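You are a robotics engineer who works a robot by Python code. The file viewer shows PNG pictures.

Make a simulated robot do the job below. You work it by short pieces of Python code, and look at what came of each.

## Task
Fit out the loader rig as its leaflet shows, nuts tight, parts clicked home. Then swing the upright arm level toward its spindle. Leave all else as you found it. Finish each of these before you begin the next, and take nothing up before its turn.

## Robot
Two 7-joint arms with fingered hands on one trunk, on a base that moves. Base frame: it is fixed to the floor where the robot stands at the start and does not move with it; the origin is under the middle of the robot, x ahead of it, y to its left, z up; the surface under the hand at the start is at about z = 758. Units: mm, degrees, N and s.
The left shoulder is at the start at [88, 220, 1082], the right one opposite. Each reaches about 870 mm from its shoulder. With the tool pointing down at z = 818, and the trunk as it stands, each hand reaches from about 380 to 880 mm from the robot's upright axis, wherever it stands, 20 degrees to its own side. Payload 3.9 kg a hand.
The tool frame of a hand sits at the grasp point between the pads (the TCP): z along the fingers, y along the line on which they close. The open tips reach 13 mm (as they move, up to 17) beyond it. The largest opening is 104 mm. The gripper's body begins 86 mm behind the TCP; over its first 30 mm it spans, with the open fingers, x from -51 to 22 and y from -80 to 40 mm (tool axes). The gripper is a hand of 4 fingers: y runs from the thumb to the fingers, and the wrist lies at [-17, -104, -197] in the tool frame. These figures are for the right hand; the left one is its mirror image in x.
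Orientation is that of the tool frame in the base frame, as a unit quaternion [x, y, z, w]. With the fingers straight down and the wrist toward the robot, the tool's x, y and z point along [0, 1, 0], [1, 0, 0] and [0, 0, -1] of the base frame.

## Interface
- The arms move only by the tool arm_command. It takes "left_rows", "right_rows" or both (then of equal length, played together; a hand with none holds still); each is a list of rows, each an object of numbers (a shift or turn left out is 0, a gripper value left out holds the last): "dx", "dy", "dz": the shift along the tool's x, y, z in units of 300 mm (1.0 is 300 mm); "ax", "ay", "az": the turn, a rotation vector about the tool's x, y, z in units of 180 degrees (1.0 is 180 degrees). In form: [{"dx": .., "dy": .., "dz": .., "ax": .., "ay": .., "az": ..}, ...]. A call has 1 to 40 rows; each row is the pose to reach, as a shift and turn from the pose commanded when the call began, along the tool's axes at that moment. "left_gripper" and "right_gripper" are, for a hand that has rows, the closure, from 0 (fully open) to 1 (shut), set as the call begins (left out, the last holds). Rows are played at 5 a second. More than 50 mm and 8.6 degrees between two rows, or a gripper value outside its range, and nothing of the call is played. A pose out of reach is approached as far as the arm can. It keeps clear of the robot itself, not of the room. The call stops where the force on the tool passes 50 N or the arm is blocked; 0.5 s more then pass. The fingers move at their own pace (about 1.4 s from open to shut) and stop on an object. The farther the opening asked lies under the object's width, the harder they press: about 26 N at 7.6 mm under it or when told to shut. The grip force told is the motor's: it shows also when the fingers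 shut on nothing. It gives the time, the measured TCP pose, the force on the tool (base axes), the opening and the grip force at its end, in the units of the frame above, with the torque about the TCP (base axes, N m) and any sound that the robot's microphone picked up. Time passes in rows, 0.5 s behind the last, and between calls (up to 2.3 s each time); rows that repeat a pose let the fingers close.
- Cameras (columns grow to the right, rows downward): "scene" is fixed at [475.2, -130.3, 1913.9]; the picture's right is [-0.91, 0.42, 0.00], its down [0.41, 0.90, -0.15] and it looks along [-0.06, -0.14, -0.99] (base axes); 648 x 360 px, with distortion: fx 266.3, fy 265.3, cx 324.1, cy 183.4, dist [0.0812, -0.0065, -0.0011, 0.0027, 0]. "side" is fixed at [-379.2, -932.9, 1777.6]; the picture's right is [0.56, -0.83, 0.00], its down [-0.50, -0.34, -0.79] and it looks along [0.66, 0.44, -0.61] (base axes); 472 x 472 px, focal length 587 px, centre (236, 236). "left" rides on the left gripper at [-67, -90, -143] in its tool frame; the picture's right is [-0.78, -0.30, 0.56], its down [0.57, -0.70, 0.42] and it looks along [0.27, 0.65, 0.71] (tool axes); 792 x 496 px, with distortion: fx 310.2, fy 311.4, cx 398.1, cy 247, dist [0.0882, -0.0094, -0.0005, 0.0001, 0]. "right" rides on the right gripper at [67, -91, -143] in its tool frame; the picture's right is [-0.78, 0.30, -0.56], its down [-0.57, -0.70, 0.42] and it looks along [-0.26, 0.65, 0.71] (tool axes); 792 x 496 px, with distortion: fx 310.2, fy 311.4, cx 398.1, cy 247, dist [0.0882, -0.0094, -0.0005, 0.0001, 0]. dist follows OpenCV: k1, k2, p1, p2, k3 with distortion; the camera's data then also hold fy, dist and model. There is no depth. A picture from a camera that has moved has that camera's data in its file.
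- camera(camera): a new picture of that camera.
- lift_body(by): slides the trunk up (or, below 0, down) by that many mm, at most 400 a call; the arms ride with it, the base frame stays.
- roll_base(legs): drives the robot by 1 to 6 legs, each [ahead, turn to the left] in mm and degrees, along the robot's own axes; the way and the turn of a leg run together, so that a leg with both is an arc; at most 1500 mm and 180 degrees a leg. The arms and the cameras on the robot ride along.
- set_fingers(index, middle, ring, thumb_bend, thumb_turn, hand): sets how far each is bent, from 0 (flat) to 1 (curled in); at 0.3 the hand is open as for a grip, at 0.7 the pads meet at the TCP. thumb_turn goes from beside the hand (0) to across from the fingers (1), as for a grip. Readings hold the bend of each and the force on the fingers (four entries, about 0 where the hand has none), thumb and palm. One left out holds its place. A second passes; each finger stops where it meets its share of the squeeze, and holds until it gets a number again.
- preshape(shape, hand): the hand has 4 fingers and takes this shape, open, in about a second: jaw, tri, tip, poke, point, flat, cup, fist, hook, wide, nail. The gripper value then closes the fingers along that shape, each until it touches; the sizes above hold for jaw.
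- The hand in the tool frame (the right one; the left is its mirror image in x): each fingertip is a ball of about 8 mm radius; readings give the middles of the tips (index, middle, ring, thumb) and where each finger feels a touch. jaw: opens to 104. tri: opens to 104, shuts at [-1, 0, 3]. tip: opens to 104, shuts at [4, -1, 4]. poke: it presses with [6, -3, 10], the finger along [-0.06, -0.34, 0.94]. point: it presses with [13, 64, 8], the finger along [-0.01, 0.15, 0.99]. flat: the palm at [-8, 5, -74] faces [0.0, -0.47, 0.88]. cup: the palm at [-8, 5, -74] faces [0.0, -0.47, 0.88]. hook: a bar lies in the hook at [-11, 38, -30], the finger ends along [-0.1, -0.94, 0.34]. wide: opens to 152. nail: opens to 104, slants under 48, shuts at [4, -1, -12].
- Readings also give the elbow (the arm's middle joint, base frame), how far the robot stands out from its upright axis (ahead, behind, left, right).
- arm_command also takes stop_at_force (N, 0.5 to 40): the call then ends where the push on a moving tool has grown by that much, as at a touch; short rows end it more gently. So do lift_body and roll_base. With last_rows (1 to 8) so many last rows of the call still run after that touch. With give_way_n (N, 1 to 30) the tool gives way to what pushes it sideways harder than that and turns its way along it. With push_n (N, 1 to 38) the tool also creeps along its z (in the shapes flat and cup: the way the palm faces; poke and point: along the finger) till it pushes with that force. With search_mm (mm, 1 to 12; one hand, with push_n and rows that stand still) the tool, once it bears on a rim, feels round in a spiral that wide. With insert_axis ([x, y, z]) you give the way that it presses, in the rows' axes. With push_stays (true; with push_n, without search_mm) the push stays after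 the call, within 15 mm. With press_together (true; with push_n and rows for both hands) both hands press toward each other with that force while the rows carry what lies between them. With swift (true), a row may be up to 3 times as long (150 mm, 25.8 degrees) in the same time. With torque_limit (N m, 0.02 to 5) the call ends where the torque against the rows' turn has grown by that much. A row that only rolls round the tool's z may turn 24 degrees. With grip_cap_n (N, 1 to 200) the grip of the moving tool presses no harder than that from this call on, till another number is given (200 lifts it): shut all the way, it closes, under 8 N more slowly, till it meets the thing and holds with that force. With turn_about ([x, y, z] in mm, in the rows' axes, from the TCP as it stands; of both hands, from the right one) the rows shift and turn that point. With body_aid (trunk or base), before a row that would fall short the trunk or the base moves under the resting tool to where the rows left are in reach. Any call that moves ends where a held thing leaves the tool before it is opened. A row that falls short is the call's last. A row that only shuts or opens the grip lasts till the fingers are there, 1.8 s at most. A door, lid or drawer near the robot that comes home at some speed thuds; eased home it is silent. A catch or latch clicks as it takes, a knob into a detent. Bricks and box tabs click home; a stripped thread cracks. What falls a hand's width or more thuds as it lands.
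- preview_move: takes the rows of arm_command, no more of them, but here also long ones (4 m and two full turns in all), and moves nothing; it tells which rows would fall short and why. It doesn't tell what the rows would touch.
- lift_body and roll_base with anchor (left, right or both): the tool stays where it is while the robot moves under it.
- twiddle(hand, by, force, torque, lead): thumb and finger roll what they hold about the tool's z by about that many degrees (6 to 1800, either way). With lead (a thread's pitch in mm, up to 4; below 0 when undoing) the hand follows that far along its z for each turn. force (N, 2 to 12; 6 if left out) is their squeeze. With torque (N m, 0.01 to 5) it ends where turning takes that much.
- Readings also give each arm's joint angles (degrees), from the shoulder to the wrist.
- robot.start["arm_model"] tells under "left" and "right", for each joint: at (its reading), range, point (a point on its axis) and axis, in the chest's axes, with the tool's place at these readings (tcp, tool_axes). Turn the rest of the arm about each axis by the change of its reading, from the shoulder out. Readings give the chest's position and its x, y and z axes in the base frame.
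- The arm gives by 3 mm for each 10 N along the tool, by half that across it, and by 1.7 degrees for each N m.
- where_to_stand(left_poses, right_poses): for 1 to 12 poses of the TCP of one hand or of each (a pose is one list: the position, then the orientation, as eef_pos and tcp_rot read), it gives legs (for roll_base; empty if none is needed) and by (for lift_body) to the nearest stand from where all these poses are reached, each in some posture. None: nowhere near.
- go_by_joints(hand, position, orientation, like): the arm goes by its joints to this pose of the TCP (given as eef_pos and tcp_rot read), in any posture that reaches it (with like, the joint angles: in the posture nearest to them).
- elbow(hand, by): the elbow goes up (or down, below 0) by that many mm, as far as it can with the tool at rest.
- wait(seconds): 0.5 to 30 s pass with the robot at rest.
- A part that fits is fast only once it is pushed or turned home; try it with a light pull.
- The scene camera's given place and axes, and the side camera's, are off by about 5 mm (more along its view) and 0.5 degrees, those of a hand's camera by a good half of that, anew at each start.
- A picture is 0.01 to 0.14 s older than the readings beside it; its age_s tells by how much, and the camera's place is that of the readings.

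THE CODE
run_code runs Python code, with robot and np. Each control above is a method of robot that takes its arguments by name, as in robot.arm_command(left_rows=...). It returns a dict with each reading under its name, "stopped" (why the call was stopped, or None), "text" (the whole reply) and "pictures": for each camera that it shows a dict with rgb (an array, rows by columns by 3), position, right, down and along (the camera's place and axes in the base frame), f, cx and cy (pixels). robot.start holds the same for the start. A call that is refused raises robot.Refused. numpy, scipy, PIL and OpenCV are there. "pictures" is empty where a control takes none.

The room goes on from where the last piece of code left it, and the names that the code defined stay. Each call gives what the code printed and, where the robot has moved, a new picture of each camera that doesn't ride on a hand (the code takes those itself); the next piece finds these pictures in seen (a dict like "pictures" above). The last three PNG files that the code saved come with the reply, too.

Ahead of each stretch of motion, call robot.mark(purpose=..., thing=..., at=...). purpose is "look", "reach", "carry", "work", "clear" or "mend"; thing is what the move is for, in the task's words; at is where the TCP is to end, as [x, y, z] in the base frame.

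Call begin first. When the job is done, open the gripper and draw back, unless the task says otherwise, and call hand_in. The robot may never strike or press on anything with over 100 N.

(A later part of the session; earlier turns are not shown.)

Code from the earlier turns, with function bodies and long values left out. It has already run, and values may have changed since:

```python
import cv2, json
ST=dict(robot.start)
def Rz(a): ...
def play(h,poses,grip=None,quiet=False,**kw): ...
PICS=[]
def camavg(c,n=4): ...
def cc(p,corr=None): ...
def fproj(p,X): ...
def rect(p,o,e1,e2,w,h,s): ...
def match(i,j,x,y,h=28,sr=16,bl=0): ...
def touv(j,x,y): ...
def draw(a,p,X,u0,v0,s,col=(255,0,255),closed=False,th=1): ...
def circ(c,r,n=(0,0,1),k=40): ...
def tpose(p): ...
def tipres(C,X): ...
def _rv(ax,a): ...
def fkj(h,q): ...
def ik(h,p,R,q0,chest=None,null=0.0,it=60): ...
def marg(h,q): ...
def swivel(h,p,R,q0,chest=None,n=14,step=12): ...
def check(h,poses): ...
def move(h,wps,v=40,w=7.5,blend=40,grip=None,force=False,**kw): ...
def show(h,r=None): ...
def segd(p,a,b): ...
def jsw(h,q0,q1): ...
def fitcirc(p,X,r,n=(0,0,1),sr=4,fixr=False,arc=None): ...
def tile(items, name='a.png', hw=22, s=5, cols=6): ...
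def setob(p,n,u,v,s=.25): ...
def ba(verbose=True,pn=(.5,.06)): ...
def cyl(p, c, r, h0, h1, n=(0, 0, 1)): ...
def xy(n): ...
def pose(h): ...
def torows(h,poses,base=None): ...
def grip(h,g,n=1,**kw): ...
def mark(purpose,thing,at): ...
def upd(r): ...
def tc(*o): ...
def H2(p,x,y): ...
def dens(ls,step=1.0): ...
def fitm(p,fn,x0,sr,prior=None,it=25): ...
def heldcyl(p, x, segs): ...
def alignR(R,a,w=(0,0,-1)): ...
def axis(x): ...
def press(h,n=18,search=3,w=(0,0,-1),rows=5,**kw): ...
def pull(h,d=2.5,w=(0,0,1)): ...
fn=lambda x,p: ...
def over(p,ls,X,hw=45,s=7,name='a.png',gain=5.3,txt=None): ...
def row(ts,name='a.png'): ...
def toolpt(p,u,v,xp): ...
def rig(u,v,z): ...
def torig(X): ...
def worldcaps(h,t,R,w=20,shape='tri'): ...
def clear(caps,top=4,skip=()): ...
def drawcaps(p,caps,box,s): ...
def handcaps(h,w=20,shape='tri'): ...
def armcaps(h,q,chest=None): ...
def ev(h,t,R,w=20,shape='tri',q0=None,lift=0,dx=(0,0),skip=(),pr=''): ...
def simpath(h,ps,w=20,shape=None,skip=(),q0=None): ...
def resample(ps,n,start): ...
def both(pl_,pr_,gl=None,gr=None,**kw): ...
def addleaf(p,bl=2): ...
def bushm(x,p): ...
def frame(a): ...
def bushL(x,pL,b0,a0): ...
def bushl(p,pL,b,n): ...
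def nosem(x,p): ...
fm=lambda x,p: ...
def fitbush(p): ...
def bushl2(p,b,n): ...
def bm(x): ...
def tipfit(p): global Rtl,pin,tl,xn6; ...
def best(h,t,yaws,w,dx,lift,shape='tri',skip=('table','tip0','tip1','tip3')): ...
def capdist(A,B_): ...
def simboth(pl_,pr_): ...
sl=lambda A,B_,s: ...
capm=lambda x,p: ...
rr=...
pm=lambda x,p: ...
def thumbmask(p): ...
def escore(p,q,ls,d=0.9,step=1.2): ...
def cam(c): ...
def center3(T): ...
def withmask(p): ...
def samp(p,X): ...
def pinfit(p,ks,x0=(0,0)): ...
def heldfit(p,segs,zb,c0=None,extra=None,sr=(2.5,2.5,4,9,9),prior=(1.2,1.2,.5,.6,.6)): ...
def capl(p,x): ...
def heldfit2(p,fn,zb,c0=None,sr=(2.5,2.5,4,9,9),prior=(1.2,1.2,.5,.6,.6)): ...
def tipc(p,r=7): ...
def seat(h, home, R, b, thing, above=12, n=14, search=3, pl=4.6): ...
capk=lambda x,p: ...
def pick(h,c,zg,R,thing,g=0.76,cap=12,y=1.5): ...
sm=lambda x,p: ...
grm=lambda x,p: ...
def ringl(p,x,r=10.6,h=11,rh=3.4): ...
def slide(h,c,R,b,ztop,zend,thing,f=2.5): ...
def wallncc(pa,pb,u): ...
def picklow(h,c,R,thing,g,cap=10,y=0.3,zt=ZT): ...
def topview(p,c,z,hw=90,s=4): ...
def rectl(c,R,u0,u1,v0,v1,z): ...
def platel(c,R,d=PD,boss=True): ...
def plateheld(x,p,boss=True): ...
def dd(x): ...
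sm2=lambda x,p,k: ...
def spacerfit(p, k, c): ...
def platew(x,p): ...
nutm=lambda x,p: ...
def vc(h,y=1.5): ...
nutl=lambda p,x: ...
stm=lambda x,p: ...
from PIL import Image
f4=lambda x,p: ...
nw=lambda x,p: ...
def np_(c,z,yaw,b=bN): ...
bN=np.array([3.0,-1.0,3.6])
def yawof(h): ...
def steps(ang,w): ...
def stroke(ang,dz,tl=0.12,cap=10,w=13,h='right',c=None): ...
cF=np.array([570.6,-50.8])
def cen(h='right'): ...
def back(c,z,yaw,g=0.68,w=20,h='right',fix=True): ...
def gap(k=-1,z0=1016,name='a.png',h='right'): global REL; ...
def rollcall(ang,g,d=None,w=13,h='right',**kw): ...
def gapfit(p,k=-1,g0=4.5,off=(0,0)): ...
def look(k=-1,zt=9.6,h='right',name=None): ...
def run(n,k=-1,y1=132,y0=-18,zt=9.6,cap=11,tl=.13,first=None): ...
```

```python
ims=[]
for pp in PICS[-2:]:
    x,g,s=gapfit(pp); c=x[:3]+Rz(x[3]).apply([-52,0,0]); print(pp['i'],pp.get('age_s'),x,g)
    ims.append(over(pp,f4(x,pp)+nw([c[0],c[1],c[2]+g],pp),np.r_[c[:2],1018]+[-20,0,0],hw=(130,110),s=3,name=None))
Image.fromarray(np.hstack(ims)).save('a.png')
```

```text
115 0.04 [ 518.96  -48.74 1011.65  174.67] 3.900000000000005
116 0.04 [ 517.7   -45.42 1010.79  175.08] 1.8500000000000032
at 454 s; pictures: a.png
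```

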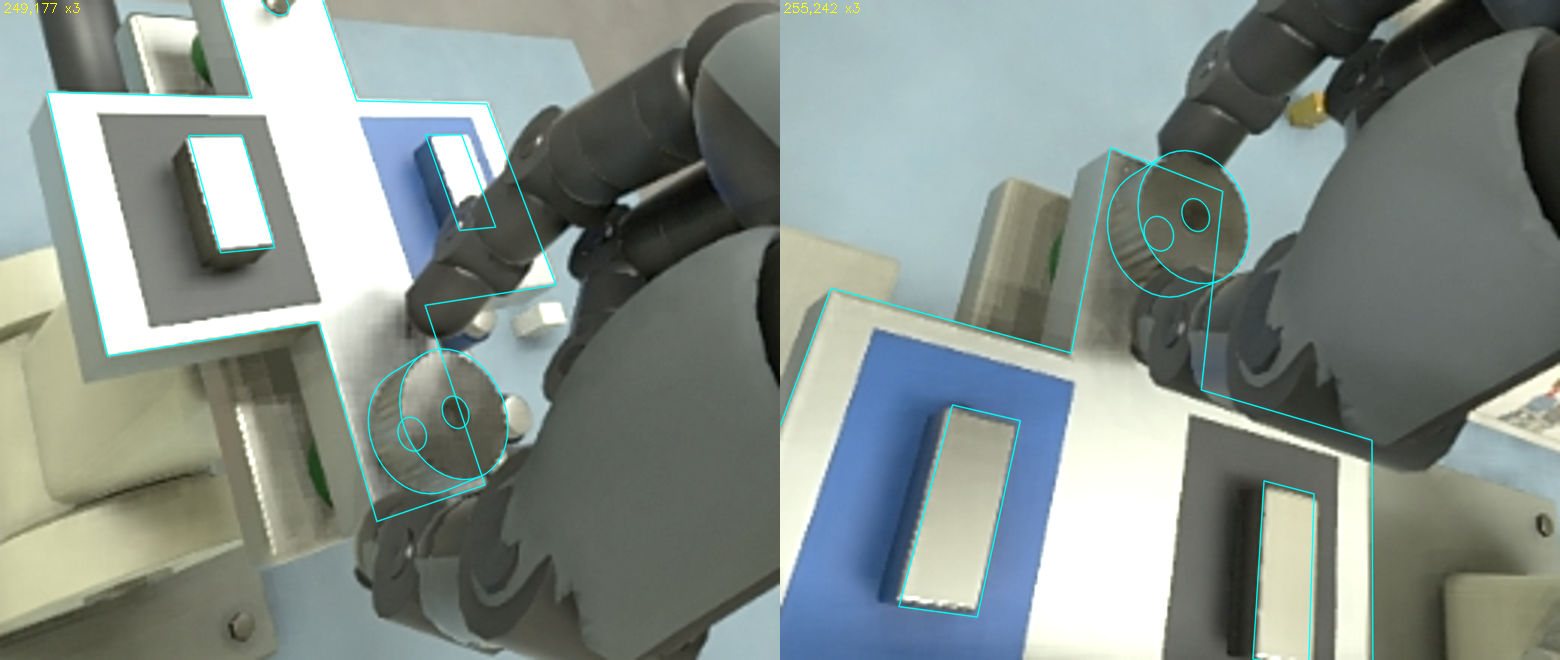

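```python
def run(n,k=-1,y1=132,y0=-18,zt=10.2,cap=11,tl=.13,first=None,gain=0.7):
    for i in range(n):
        r=rollcall(yawof('right')-y1,0.68,first if i==0 else None,w=21)
        if r['stopped']: return r
        g,rel=look(k,zt); d=None if (np.hypot(*rel[:2])<1.0 and abs(rel[2])<0.8) else rel*gain
        r=rollcall(y1-y0,1.0,d,w=13,grip_cap_n=cap,torque_limit=tl)
        look(k,zt,name='a.png')
        if r['stopped'] or np.hypot(*ST['right_force'][:2])>8: return r
    return r
r=run(3,first=np.array([-0.7,0.7,1.2])); 
```

```text
roll -151 -> yaw 132 centre [ 570.59  -52.68 1022.49] F [-0.4, -0.5, -0.8] M [0.0, -0.01, -0.03] w 31.6 ff [0.0, 0.0, 0.0, 0.0, 0.1, 0.1] dt 3.5 None
   gap 2.70 (11.0) plate [ 520.06  -47.93 1012.68  174.82] needs [1.26 0.06 0.39]
roll 150 -> yaw -18 centre [ 574.41  -59.42 1020.72] F [1.7, -10.6, 0.0] M [-0.02, 0.0, 0.02] w 15.2 ff [7.1, 0.0, 0.0, 0.0, 11.0, 0.0] dt 3.9 None
   gap 2.25 (9.1) plate [ 518.19  -44.86 1011.67  174.77] needs [-4.44  9.82  1.15]
at 461 s; pictures: scene, side, a.png
```

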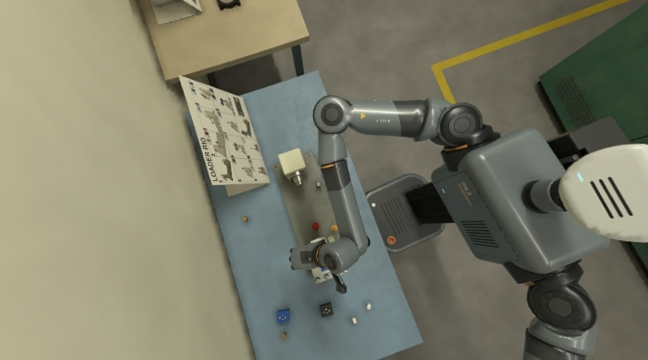

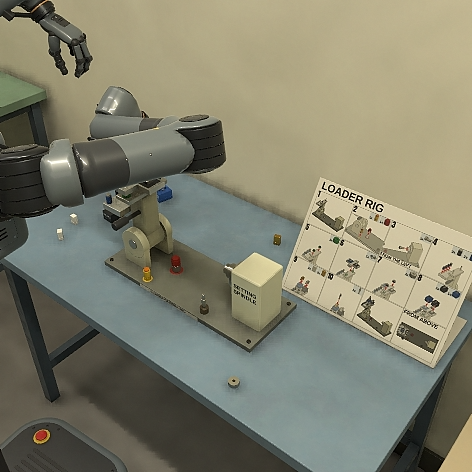

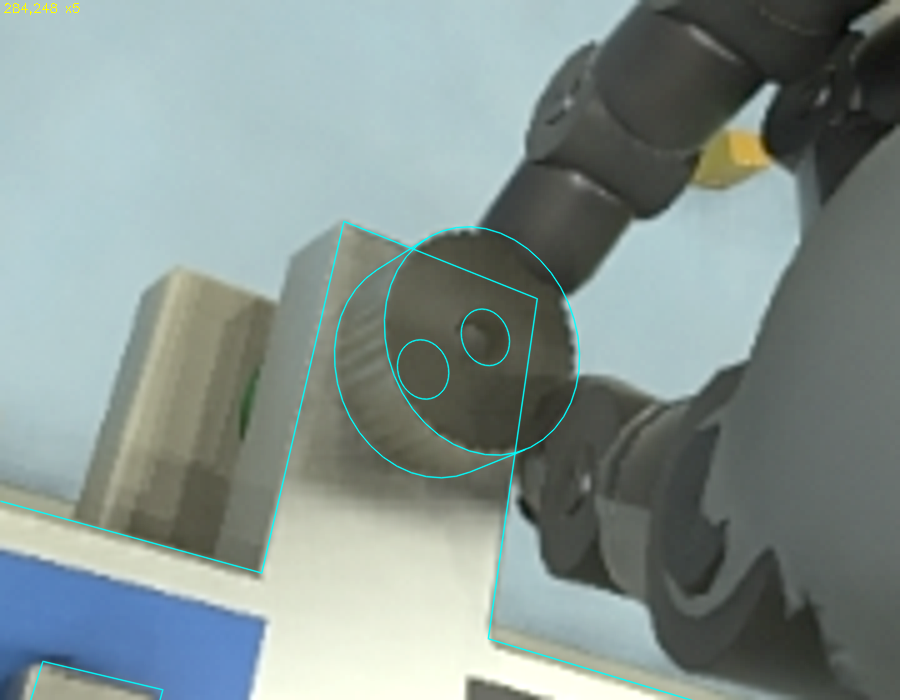

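```python
t,R=pose('right'); c3=np.array([570.0,-49.8])
mark('mend','first knurled nut',np.r_[c3,1043])
r=play('right',[(t,R),(t+[-1.5,4,5],R),(t+[-3,9,14],R),(t+[-3.5,12,19],R)],grip=0.66)
r=upd(robot.preshape(shape='tri',hand='right')); print(ST['right_fingertips'])
bN=np.array([-1.2,0.8,3.6])
mark('reach','first knurled nut',np_(c3,1022.5,132,bN)[0])
r=rollcall(yawof('right')-132,0.64,None,w=21) if False else None
ang=yawof('right')-132
r=upd(robot.arm_command(right_rows=[dict(az=float(ang*s/180)) for s in steps(ang,21)],right_gripper=0.64,turn_about=bN.tolist())); show('right',r); print(ST['right_fingertips'])
g,rel=look(zt=10.2,name='a.png')
```

```text
right pos [ 568.26  -43.49 1046.15] z [-0.005, -0.002, -1.0] yaw -18.1 F [-0.8, -0.7, 0.2] w 34.6 gf 0.0 t 463.3
[[11.5, 58.5, 3.3], [-11.1, 55.4, 4.2], [-30.2, -6.5, -54.1], [-0.1, -59.5, 0.5]]
right pos [ 567.21  -45.55 1044.45] z [-0.007, 0.007, -1.0] yaw 132.0 F [0.0, -0.2, 0.0] w 38.1 gf 0.0 t 466.8
[[9.9, 26.8, 4.5], [-11.1, 27.5, 3.8], [-30.2, -6.5, -54.1], [-0.1, -28.2, 2.8]]
   gap 3.35 (9.4) plate [ 518.22  -45.43 1010.87  174.85] needs [  2.47  -5.96 -19.78]
at 467 s; pictures: scene, side, a.png
```

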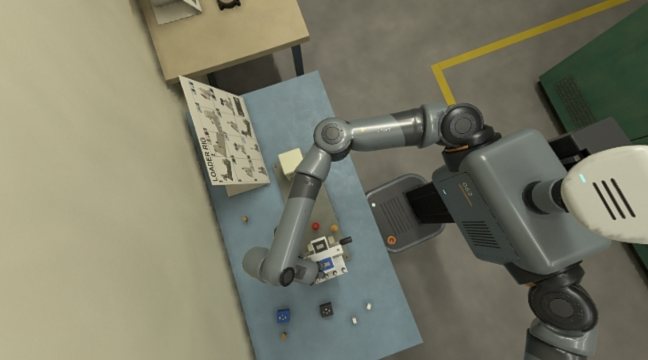

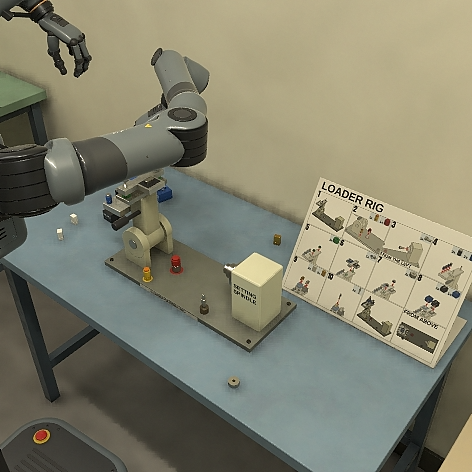

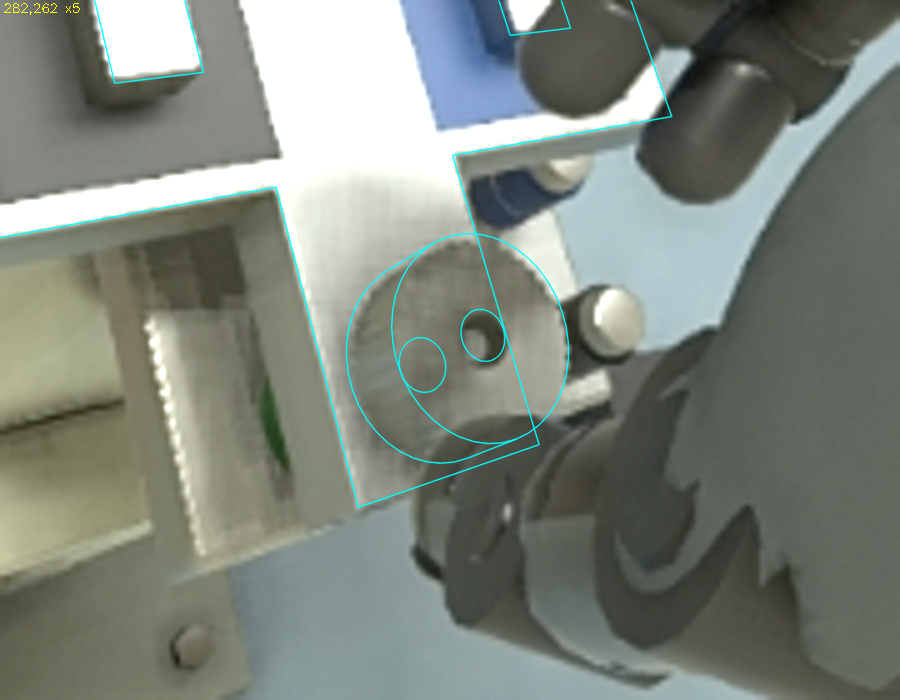

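```python
t,R=pose('right')
r=play('right',[(t+[rel[0]*.8,rel[1]*.8,-3],R),(t+[rel[0],rel[1],-11],R),(t+[rel[0],rel[1],-17],R),(t+rel,R)],grip=0.66)
g,rel=look(zt=10.2)
mark('work','first knurled nut',np_(c3,1021.5,-18,bN)[0])
d=None if (np.hypot(*rel[:2])<1.0 and abs(rel[2])<0.8) else rel*.7
r=rollcall(150,1.0,d,w=13,grip_cap_n=11,torque_limit=.13); print(ST['right_fingertips'],ST['right_touch'])
g,rel=look(zt=10.2,name='a.png')
```

```text
right pos [ 570.97  -53.06 1025.53] z [-0.006, 0.003, -1.0] yaw 132.0 F [0.0, -0.3, -0.3] w 35.7 gf 0.0 t 468.1
   gap 3.15 (8.5) plate [ 518.97  -46.37 1010.67  174.88] needs [-0.54  0.64 -1.07]
roll 94 -> yaw 38 centre [ 567.78  -46.   1022.85] F [1.1, 2.8, 0.8] M [0.02, -0.01, 0.06] w 15.6 ff [4.2, 7.8, 0.0, 0.1, 7.5, 0.0] dt 3.0 stopped in row 10 (right hand): the torque grew by the amount asked; the commanded pose is now the measured one
[[7.7, 10.9, 2.9], [-10.9, 17.1, 4.5], [-29.3, -5.4, -64.1], [-1.0, -17.3, 2.2]] [[3.6, 8.3, 2.7], [-10.0, 11.8, 5.1], None, [-1.8, -11.2, 1.5]]
   gap 2.40 (8.9) plate [ 518.31  -46.51 1012.77  174.7 ] needs [ 2.31 -5.31  0.11]
at 471 s; pictures: scene, side, a.png
```

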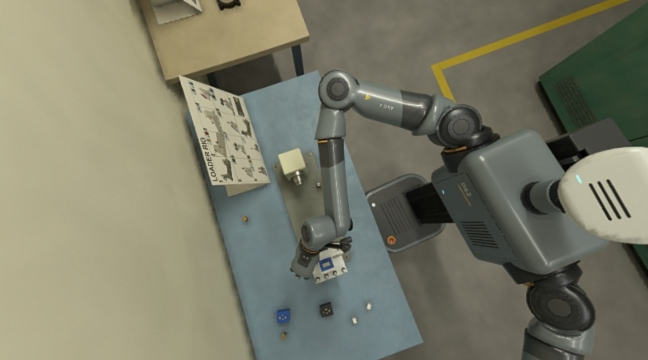

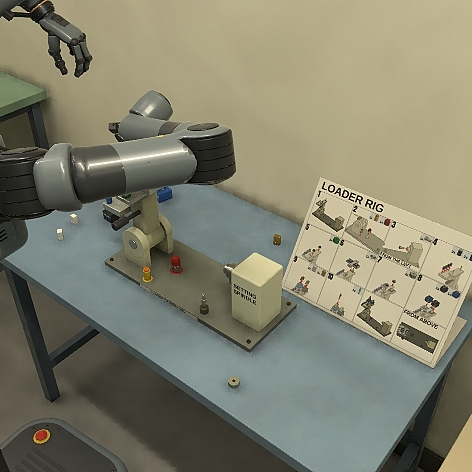

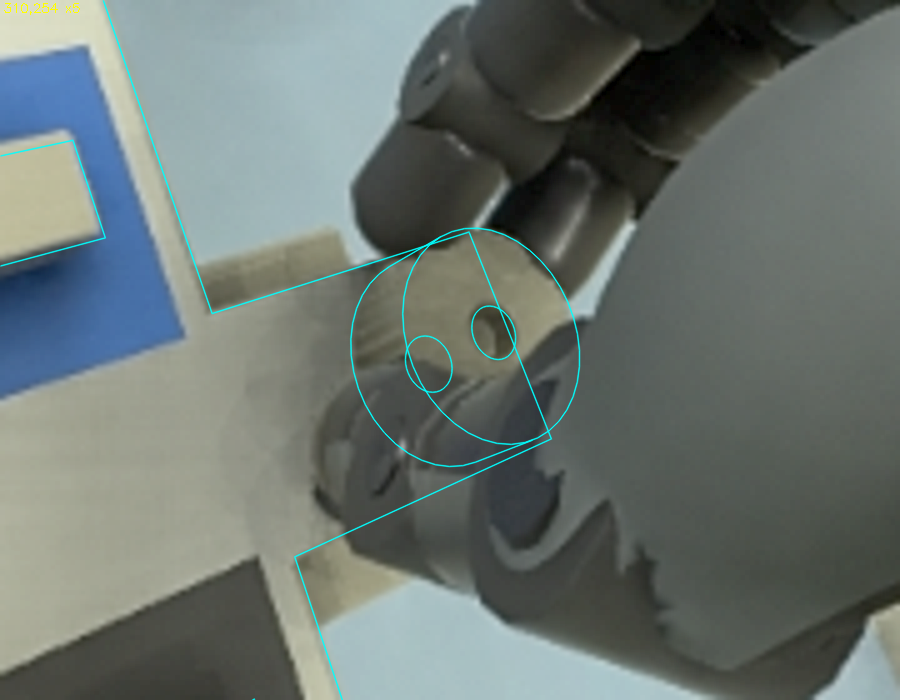

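```python
def run(n,k=-1,y1=132,y0=-15,zt=10.2,cap=9,tl=.12,first=None,gain=0.7,w=8.4,wb=19,g0=0.67):
    for i in range(n):
        r=rollcall(yawof('right')-y1,g0,first if i==0 else None,w=wb)
        if r['stopped']: return r
        g,rel=look(k,zt); d=None if (np.hypot(*rel[:2])<1.0 and abs(rel[2])<0.8) else rel*gain
        r=rollcall(y1-y0,1.0,d,w=w,grip_cap_n=cap,torque_limit=tl)
        look(k,zt,name='a.png')
        if r['stopped'] or np.hypot(*ST['right_force'][:2])>5: return r
    return r
r=run(1,first=np.array([1.8,-4.2,0])); print(ST['right_fingertips'])
```

```text
roll -94 -> yaw 132 centre [ 569.08  -49.63 1021.69] F [-0.2, 0.4, 0.0] M [0.03, 0.03, -0.01] w 35.7 ff [0.0, 0.0, 0.0, 0.0, 0.0, 0.1] dt 2.9 None
   gap 3.00 (9.5) plate [ 519.16  -45.53 1011.16  174.84] needs [ 1.87 -0.57 -0.33]
roll 70 -> yaw 62 centre [ 567.86  -50.25 1021.71] F [-1.6, -0.1, 0.4] M [0.03, 0.02, 0.02] w 16.5 ff [7.3, 4.5, 0.0, 0.0, 7.4, 0.0] dt 3.2 stopped in row 11 (right hand): the torque grew by the amount asked; the commanded pose is now the measured one
   gap 2.45 (9.6) plate [ 518.03  -46.52 1012.36  174.95] needs [ 1.97 -0.84  0.85]
[[7.5, 16.3, 3.5], [-11.2, 18.7, 3.7], [-30.4, -5.0, -64.2], [-1.6, -16.3, 3.1]]
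at 477 s; pictures: scene, side, a.png
```

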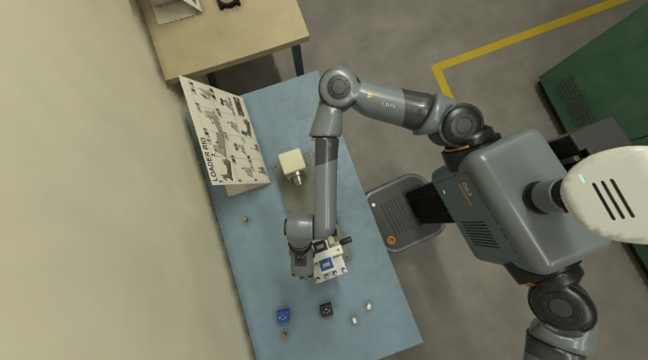

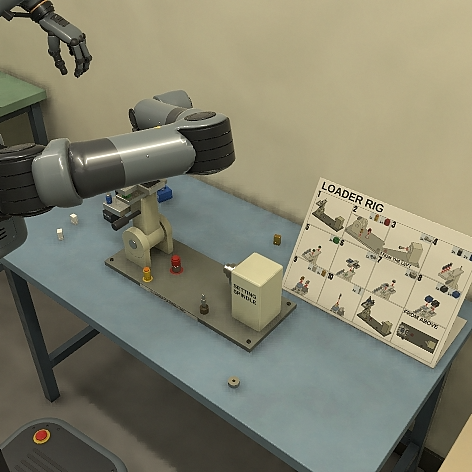

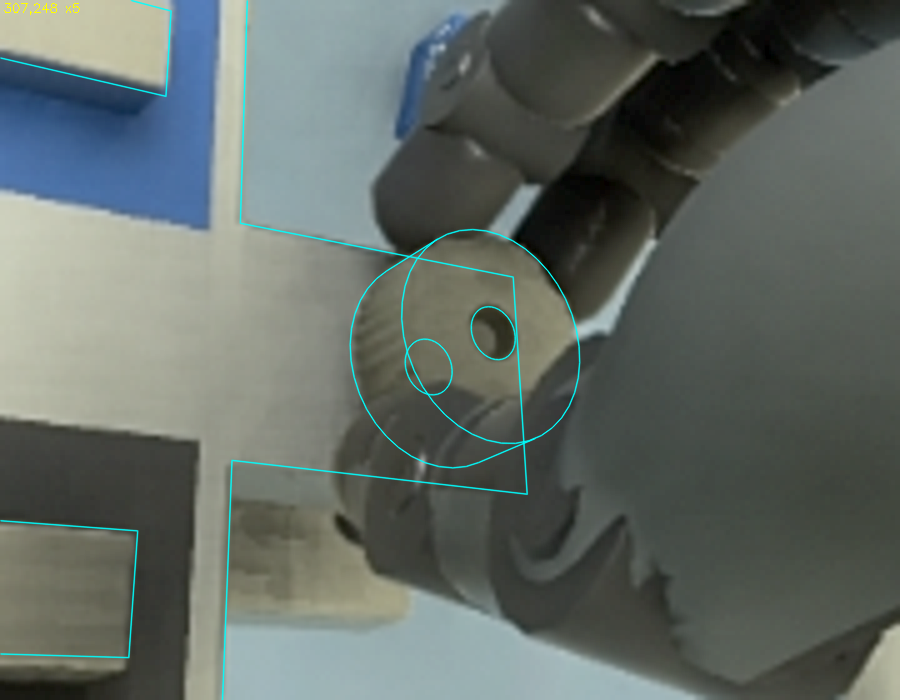

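```python
def tighten(ang,cap,tl,d=None,w=3.0,h='right'):
    t,R=pose(h); y0=yawof(h)
    D={} if d is None else dict(zip(('dx','dy','dz'),map(float,R.inv().apply(d)/300)))
    n=int(np.ceil(ang/w)); rows=[dict(D,dx=D.get('dx',0.0))]*2+[dict(D,az=float(ang*(i+1)/n/180)) for i in range(n)]+[dict(D,az=float(ang/180))]*2
    r=upd(robot.arm_command(**{h+'_rows':rows,h+'_gripper':1.0},turn_about=bN.tolist(),grip_cap_n=cap,torque_limit=tl))
    print('turned %.1f'%(y0-yawof(h)),'F',ST[h+'_force'],'M',ST[h+'_moment'],'w',ST[h+'_gripper_width'],'ff',ST[h+'_finger forces'],r['stopped'])
    for l in r['text'].split('\n'):
        if 'heard' in l or 'short' in l or 'mean' in l: print('  >',l)
    return r
pa=PICS[-1]
mark('work','first knurled nut',pose('right')[0])
r=tighten(36,22,0.32,d=np.array([1.2,-0.5,0]))
g,rel=look(zt=10.2,name='a.png')
```

```text
turned 35.6 F [-4.4, 4.8, 0.2] M [0.03, -0.05, 0.15] w 15.2 ff [10.3, 11.8, 0.0, 0.0, 18.3, 0.1] None
  > left_mean force: [0.04, 0.01, 0.07]
  > right_mean force: [-4.75, 6.03, 0.04]
   gap 1.95 (7.9) plate [ 517.91  -45.74 1012.02  174.66] needs [ 2.42 -3.96  1.15]
at 481 s; pictures: scene, side, a.png
```

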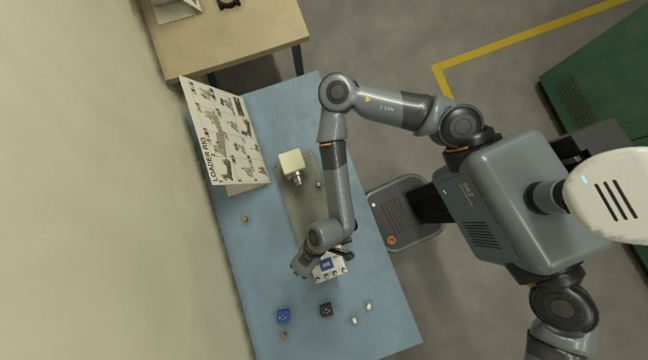

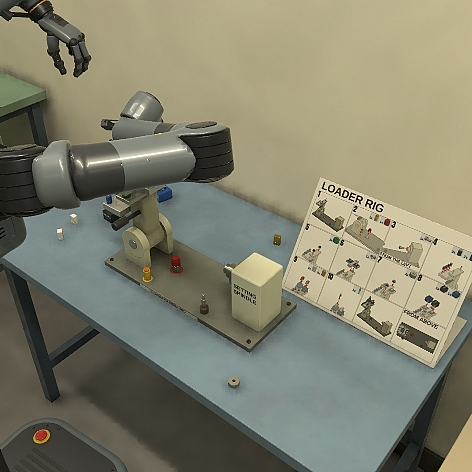

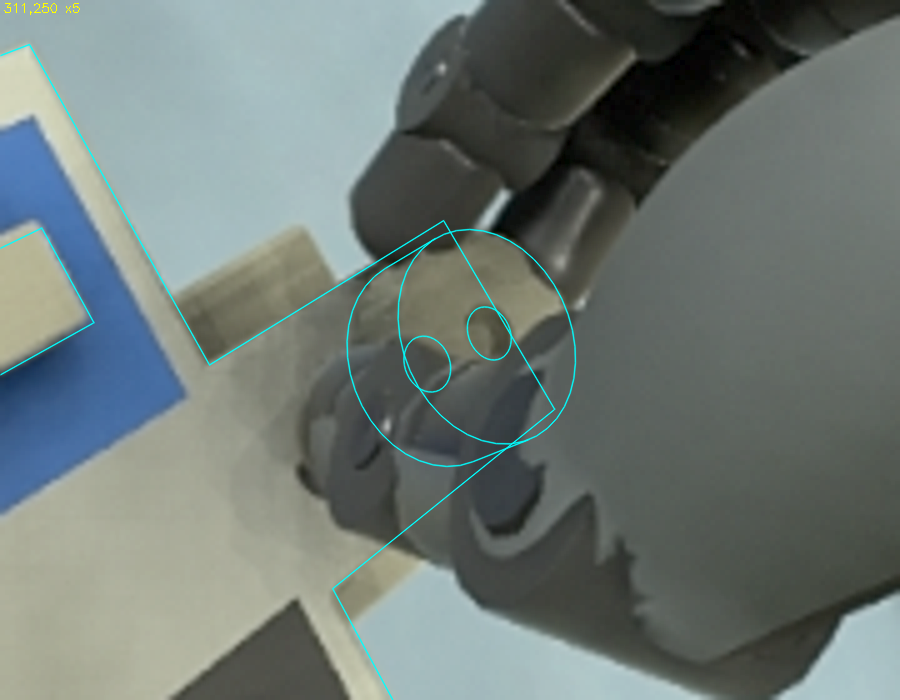

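```python
def nuttop(pp,k=-1,g=2.4,hw=16,s=10):
    x,_,_=gapfit(pp,k); c=x[:3]+Rz(x[3]).apply([52*k,0,0])
    xn,sc=fitm(pp,lambda y,p:nw([y[0],y[1],c[2]+g],p),c[:2],[2,2],prior=[.3,.3])
    a,_=rect(cc(pp),np.array([xn[0]+hw,xn[1]+hw,c[2]+g+11.5]),np.array([0,-1.,0]),np.array([-1.,0,0]),2*hw,2*hw,s)
    a=a.astype(float).mean(2); b=a/ (cv2.GaussianBlur(a,(0,0),22)+3); b=np.clip(128+(b-1)*900,0,255).astype(np.uint8)
    b=cv2.cvtColor(b,cv2.COLOR_GRAY2RGB); t,R=pp['tcp']; cv2.putText(b,'%d yaw %.0f'%(pp['i'],np.degrees(np.arctan2(*R.apply([0,1,0])[1::-1]))),(3,14),0,.5,(255,255,0),1); return b
p=camavg('right',10)
ims=[nuttop(pp) for pp in PICS[-9:-2]+[p]]
Image.fromarray(np.vstack([np.hstack(ims[:4]),np.hstack(ims[4:])])).save('a.png')
for pp in PICS[:100]:
    if 'tcp' in pp: print(pp['i'],pp['name'],pp['tcp'][0].round(),end='; ')
```

```text
0 right [ 541. -794.  892.]; 1 right [ 541. -794.  892.]; 4 right [ 548. -623.  852.]; 7 right [ 548. -623.  852.]; 8 right [ 548. -623.  852.]; 9 right [ 548. -623.  852.]; 10 left [ 574.  140. 1042.]; 11 left [ 574.  140. 1042.]; 12 right [ 595. -394.  979.]; 13 right [ 611. -347.  990.]; 14 right [ 629. -249.  980.]; 15 right [ 775. -235.  824.]; 16 right [ 775. -235.  776.]; 17 right [ 776. -234.  776.]; 18 right [ 436. -118.  819.]; 19 right [ 440. -101.  803.]; 20 right [ 441. -101.  790.]; 21 right [334. -36. 806.]; 22 right [ 507. -149.  832.]; 23 right [ 510. -144.  804.]; 24 right [ 739. -128.  823.]; 25 left [ 548. -167. 1086.]; 26 right [ 541. -231. 1056.]; 27 left [ 546. -192. 1048.]; 28 right [ 541. -231. 1055.]; 29 left [ 546. -194. 1047.]; 30 right [ 541. -231. 1055.]; 31 left [ 546. -193. 1046.]; 32 right [ 537. -286. 1064.]; 33 left [ 497. -274.  866.]; 34 left [ 493. -317.  863.]; 35 left [ 493. -318.  865.];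 36 left [ 495. -320.  865.]; 37 left [ 492. -304.  865.]; 38 left [ 500. -306.  864.]; 39 left [ 497. -308.  861.]; 40 left [ 495. -314.  866.]; 41 left [ 494. -313.  864.]; 42 left [ 497. -319.  865.]; 43 left [ 488. -298.  862.]; 44 left [ 489. -306.  862.]; 45 left [ 486. -304.  862.]; 46 left [ 494. -305.  865.]; 47 left [ 491. -316.  864.]; 48 left [ 492. -316.  865.]; 49 left [ 495. -280.  864.]; 50 left [ 499. -288.  865.]; 51 left [ 496. -289.  865.]; 52 left [ 497. -289.  868.]; 53 left [ 492. -315.  865.]; 54 left [ 496. -319.  866.]; 55 left [ 492. -317.  865.]; 56 left [ 492. -316.  864.]; 57 left [ 492. -315.  865.]; 58 left [ 492. -313.  865.]; 59 left [ 494. -292.  871.]; 60 left [488. 191. 998.]; 61 right [ 481. -507.  952.]; 62 left [416. 285. 811.]; 63 right [ 477. -508.  811.]; 64 left [416. 291. 773.]; 65 right [ 473. -517.  771.]; 66 left [416. 291. 773.]; 67 right [ 473. -517.  771.]; 68 left [538.  29. 977.]; 69 right [ 495. -329. 1051.]; 70 left [541.  28. 952.]; 71 right [474.  35. 976.]; 72 left [680. 199. 962.]; 73 left [729.  51. 804.]; 74 left [572.  26. 976.]; 75 right [725. -43. 808.]; 76 right [509.  35. 977.]; 77 left [ 590.  229. 1031.]; 78 left [ 590.  229. 1031.]; 79 right [ 771. -216.  883.]; 80 right [ 831. -219.  798.]; 81 right [ 830. -217.  764.]; 82 right [ 470.  -41. 1056.]; 83 right [ 466.  -41. 1023.]; 84 right [467. -41. 999.]; 85 right [ 835. -317.  801.]; 86 right [ 571.  -51. 1059.]; 87 right [ 568.  -48. 1032.]; 88 right [ 568.  -48. 1000.]; 89 right [ 452. -613.  820.]; 90 right [ 458. -614.  762.]; 91 right [ 458. -615.  788.]; 92 right [ 510.  -38. 1066.]; 93 right [ 511.  -40. 1033.]; 94 right [ 510.  -40. 1010.]; 95 right [ 511.  -40. 1065.]; 96 right [ 687. -188.  801.]; 97 right [ 693. -185.  763.]; 98 right [ 574.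  -51. 1061.]; 99 right [ 574.  -51. 1061.];
at 481 s; pictures: a.png
```

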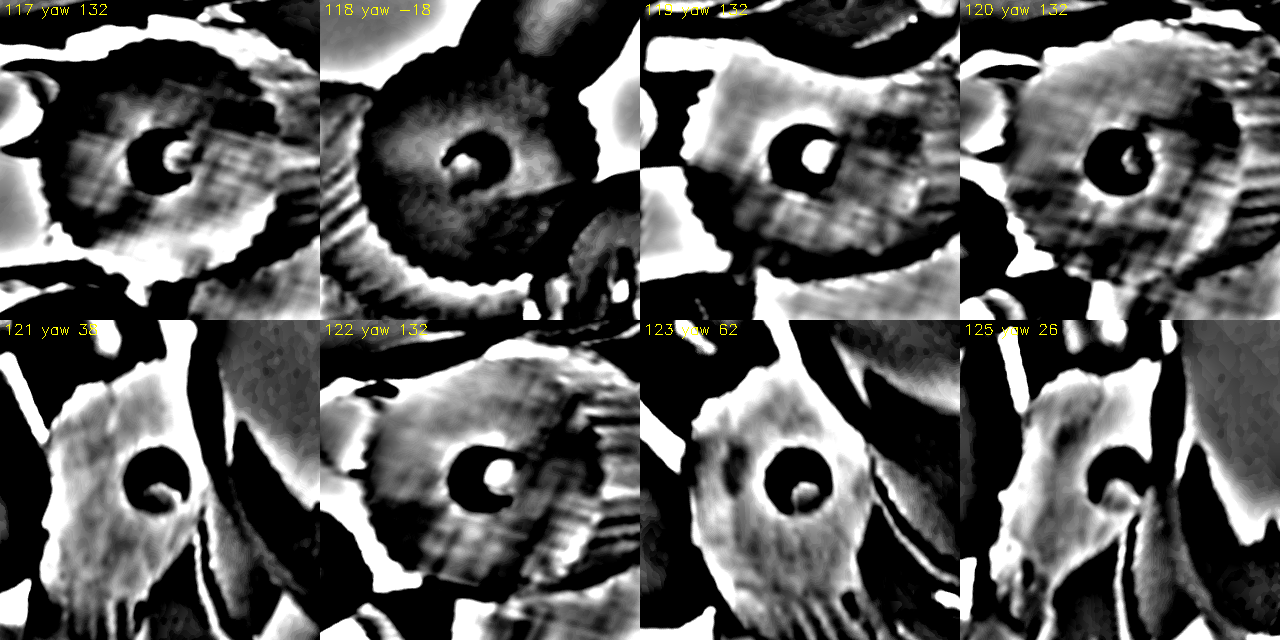

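```python
TL=np.array([762,-414,1016.]);BL=np.array([617,-402,756.])
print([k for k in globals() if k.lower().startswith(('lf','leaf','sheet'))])
pp=PICS[96]; a=over(pp,[],np.array([689,-186,758.]),hw=40,s=8,name=None)
pp=PICS[97]; b=over(pp,[],np.array([689,-186,758.]),hw=40,s=8,name=None)
Image.fromarray(np.hstack([a,b])).save('a.png')
Image.fromarray(np.vstack([np.hstack([PICS[i]['rgb'] for i in (9,12)]),np.hstack([PICS[i]['rgb'] for i in (13,14)])])).save('b.png')
```

```text
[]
at 481 s; pictures: a.png, b.png
```

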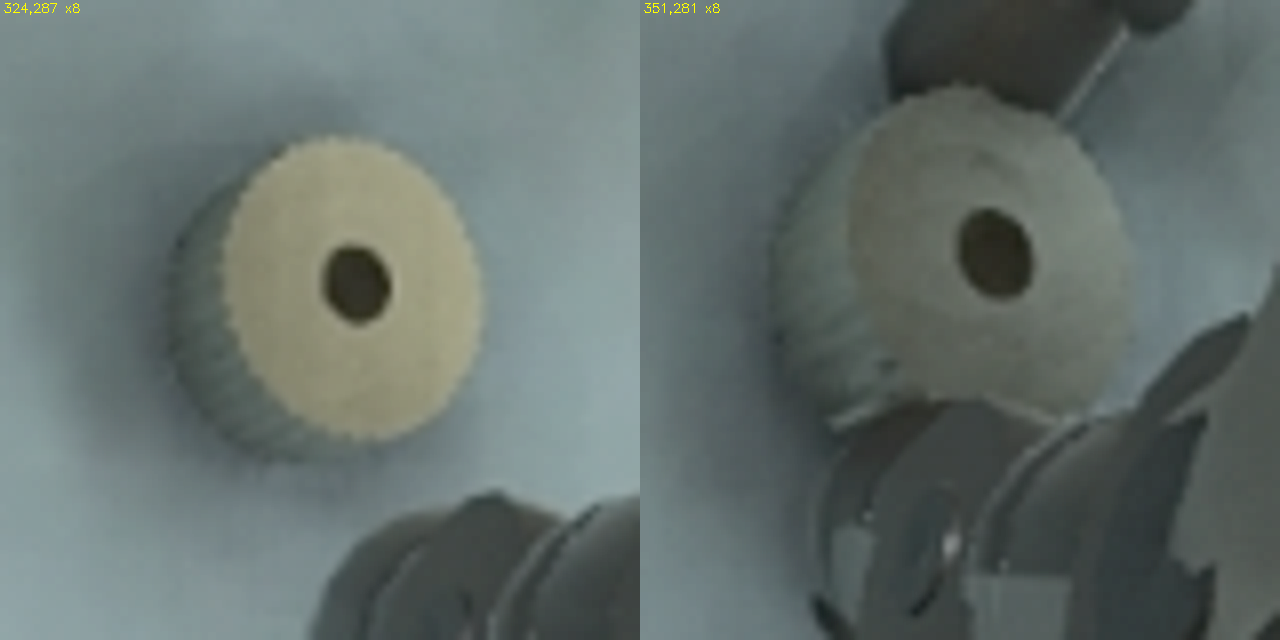

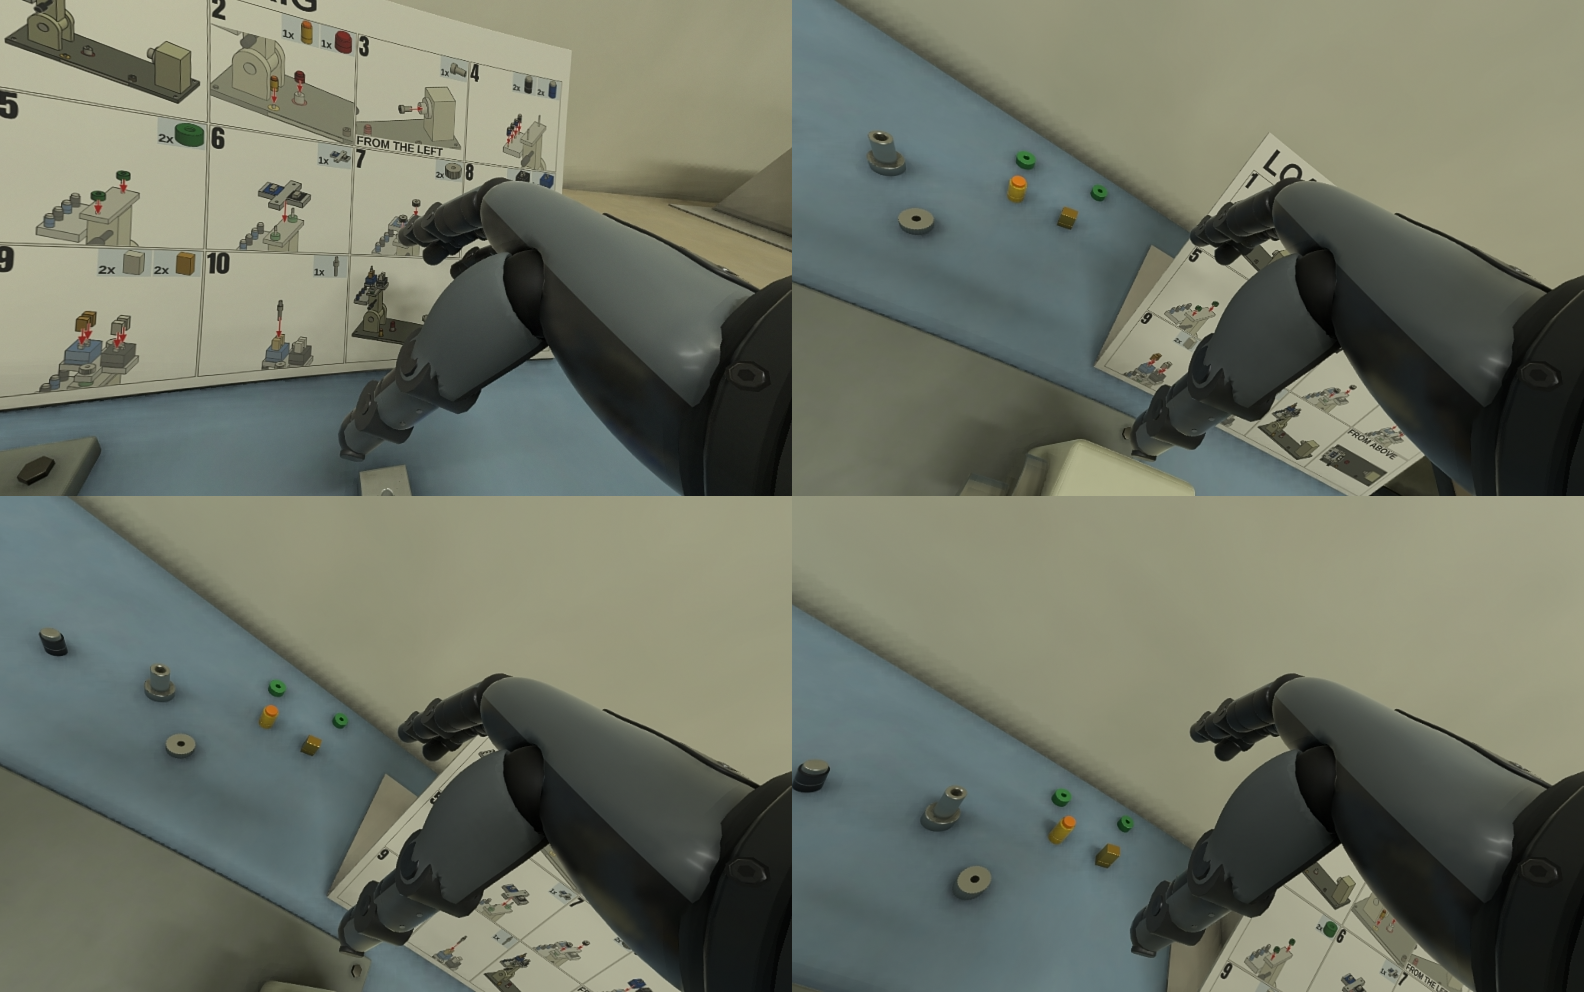

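```python
def platefit(pp):
    if 'pf' not in pp: pp['pf']=fitm(pp,lambda x,p: (lambda l:l[:1]+l[3:])(f4(x,p)),[518.5,-45.5,1012,175],[3,3,3.5,1.5],prior=[.3,.3,.3,.8])[0]
    return pp['pf']
def nrel(y,pp,k=-1):
    x=platefit(pp); c=x[:3]+Rz(x[3]).apply([52*k+y[0],y[1],0])
    return cyl(pp,c,y[3],y[4],y[2])+[circ(c+[0,0,y[2]],3.1)]
for idx in ([103,104,106,107],[117,118,119,120,121,122,123,125]):
    ps=[PICS[i] for i in idx]
    for pp in ps: platefit(pp)
    g0=5 if idx[0]<110 else 2.5
    y,s=fitm(ps,nrel,[0,0,g0+11.5,12.5,g0],[1.5,1.5,2.5,.8,3],prior=[.1]*5,it=20); print(idx,y,s)
# on the table
def ntab(y,pp): return cyl(pp,[y[0],y[1],0],rr,y[2]-hh,y[2])+[circ([y[0],y[1],y[2]],3.1)]
rr=y[3]; hh=y[2]-y[4]
for i in (12,13,14,15,96,97):
    pp=PICS[i]; yy,s=fitm(pp,ntab,[689,-186,764],[5,5,7],prior=[.05]*3); t,R=pp['tcp']; print(i,yy,round(s,1),'tool',R.inv().apply(yy-t))
for i in (98,99):
    pp=PICS[i]; t,R=pp['tcp']; yy,s=fitm(pp,ntab,t+R.apply([2.5,-.5,.65]),[4,4,6],prior=[.05]*3); print(i,yy,round(s,1),'tool',R.inv().apply(yy-t))
```

```text
[103, 104, 106, 107] [ 0.13  0.16 16.54 12.12  5.65] 10.531050643808243
[117, 118, 119, 120, 121, 122, 123, 125] [-0.08 -0.42 13.75 12.07  1.9 ] 9.550640796990349
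12 [ 685.69 -186.54  769.64] 13.7 tool [205.81  57.78 222.64]
13 [ 688.06 -185.09  770.35] 14.7 tool [155.58  64.54 228.42]
14 [ 688.79 -182.34  767.11] 13.9 tool [ 72.17 -41.48 215.77]
15 [ 689.6  -183.86  764.14] 12.6 tool [ 43.54 -89.88  60.26]
96 [ 687.81 -184.18  767.6 ] 12.9 tool [ 3.09  2.25 33.04]
97 [ 688.81 -182.72  765.39] 9.2 tool [ 4.06 -2.69 -2.55]
98 [ 570.97  -51.52 1060.43] 12.0 tool [ 3.1  -0.9   0.12]
99 [ 570.6   -51.9  1061.17] 12.0 tool [ 3.41 -1.34 -0.62]
at 481 s; pictures: none, as the robot has not moved
```

```python
nw=lambda x,p: cyl(p,[x[0],x[1],x[2]],12.1,0,11.8)+[circ([x[0],x[1],x[2]+11.8],3.1)]
r=rollcall(yawof('right')-110,0.67,np.array([0.3,-0.3,0.3]),w=19)
g,rel=look(zt=10.0); pb=PICS[-1]
r=tighten(45,30,0.40,d=rel*0.8,w=3.5)
g,rel=look(zt=10.0,name='a.png')
```

```text
roll -84 -> yaw 110 centre [ 569.38  -49.96 1020.34] F [0.3, -0.1, 0.4] M [0.01, 0.02, -0.03] w 35.1 ff [0.0, 0.0, 0.0, 0.0, 0.0, 0.0] dt 3.9 None
   gap 2.45 (10.7) plate [ 518.44  -45.72 1011.67  174.52] needs [ 0.83 -0.72  1.33]
turned 45.1 F [-6.1, 13.0, 0.0] M [0.03, 0.03, 0.04] w 7.4 ff [0.0, 12.5, 0.0, 0.0, 29.2, 0.0] None
  > left_mean force: [-0.04, 0.05, -0.1]
  > right_mean force: [-6.15, 11.97, -0.21]
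   gap 1.90 (5.2) plate [ 519.8   -46.27 1011.51  174.7 ] needs [ 3.63 -7.44 -0.76]
at 490 s; pictures: scene, side, a.png
```

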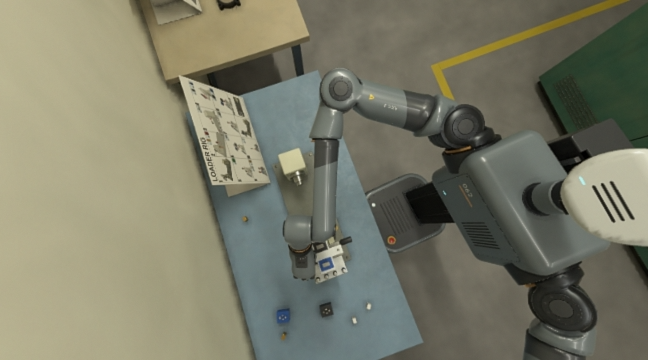

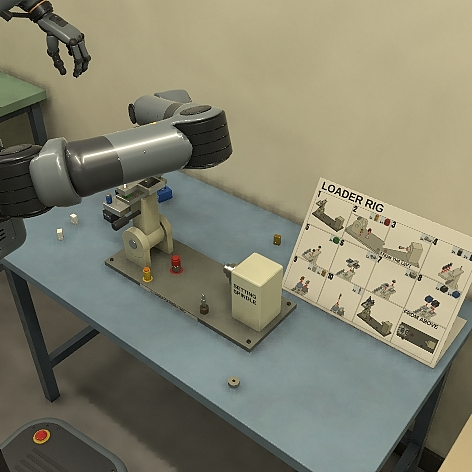

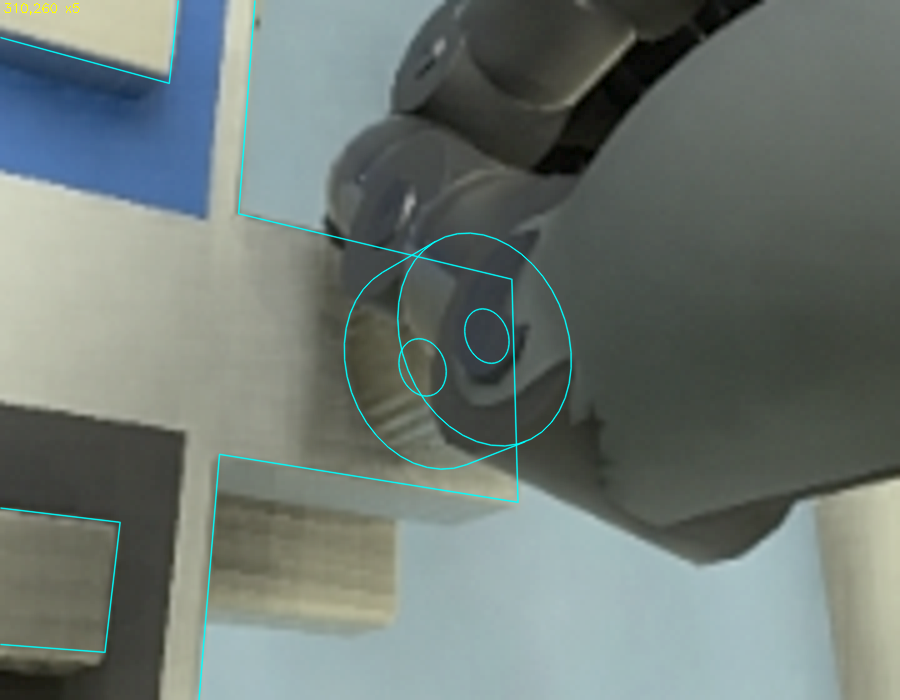

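```python
r=grip('right',0.66)
p=camavg('right',8); x=platefit(p); c=x[:3]+Rz(x[3]).apply([-52,0,0]); print(x)
def teeth(pp,k=-1,top=13.75):
    x=platefit(pp); c=x[:3]+Rz(x[3]).apply([52*k,0,0])
    xn,sc=fitm(pp,lambda y,p:nw([y[0],y[1],c[2]+top-11.8],p),c[:2],[1.5,1.5],prior=[.3,.3])
    q=cc(pp); th=np.arange(0,360,.5); im=pp['rgb'].astype(np.float32).mean(2); out=[]
    for r_,z_ in [(12.1,top-9),(12.1,top-7),(12.1,top-5),(12.1,top-3),(11.6,top),(12.0,top),(12.4,top)]:
        X=np.c_[xn[0]+r_*np.cos(np.radians(th)),xn[1]+r_*np.sin(np.radians(th)),np.full(len(th),c[2]+z_)]
        uv=fproj(q,X).astype(np.float32); out.append(cv2.remap(im,uv[None,:,0],uv[None,:,1],cv2.INTER_CUBIC)[0])
    o=np.array(out); o=o/(cv2.GaussianBlur(o,(0,1),10)+3)-1
    return o
rowsI=[]
for i in (117,119,120,121,122,123,125,pb['i'],p['i']):
    o=teeth(PICS[i]); b=np.clip(128+o*600,0,255).astype(np.uint8); b=cv2.resize(b,(1440,70),interpolation=cv2.INTER_LINEAR); b=cv2.cvtColor(b,cv2.COLOR_GRAY2RGB); cv2.putText(b,str(i),(2,14),0,.5,(255,255,0),1); rowsI+=[b,np.zeros((3,1440,3),np.uint8)]
Image.fromarray(np.vstack(rowsI)).save('b.png')
over(p,f4(x,p)+nw([c[0],c[1],c[2]+2],p),np.r_[c[:2],1018],hw=(90,70),s=5)
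```

```text
right pos [ 565.93  -42.5  1025.63] z [-0.015, 0.032, -0.999] yaw 64.9 F [0.5, -0.1, 0.8] w 37.7 gf 0.1 t 492.6
  tips [[8.8, 24.8, 3.5], [-11.1, 26.1, 4.4], [-29.8, -7.0, -54.9], [-0.6, -26.1, 3.5]] ff [0.1, 0.1, 0.0, 0.1, 0.0, 0.1]
[ 519.2   -45.53 1011.3   174.83]
at 493 s; pictures: scene, side, b.png, a.png
```

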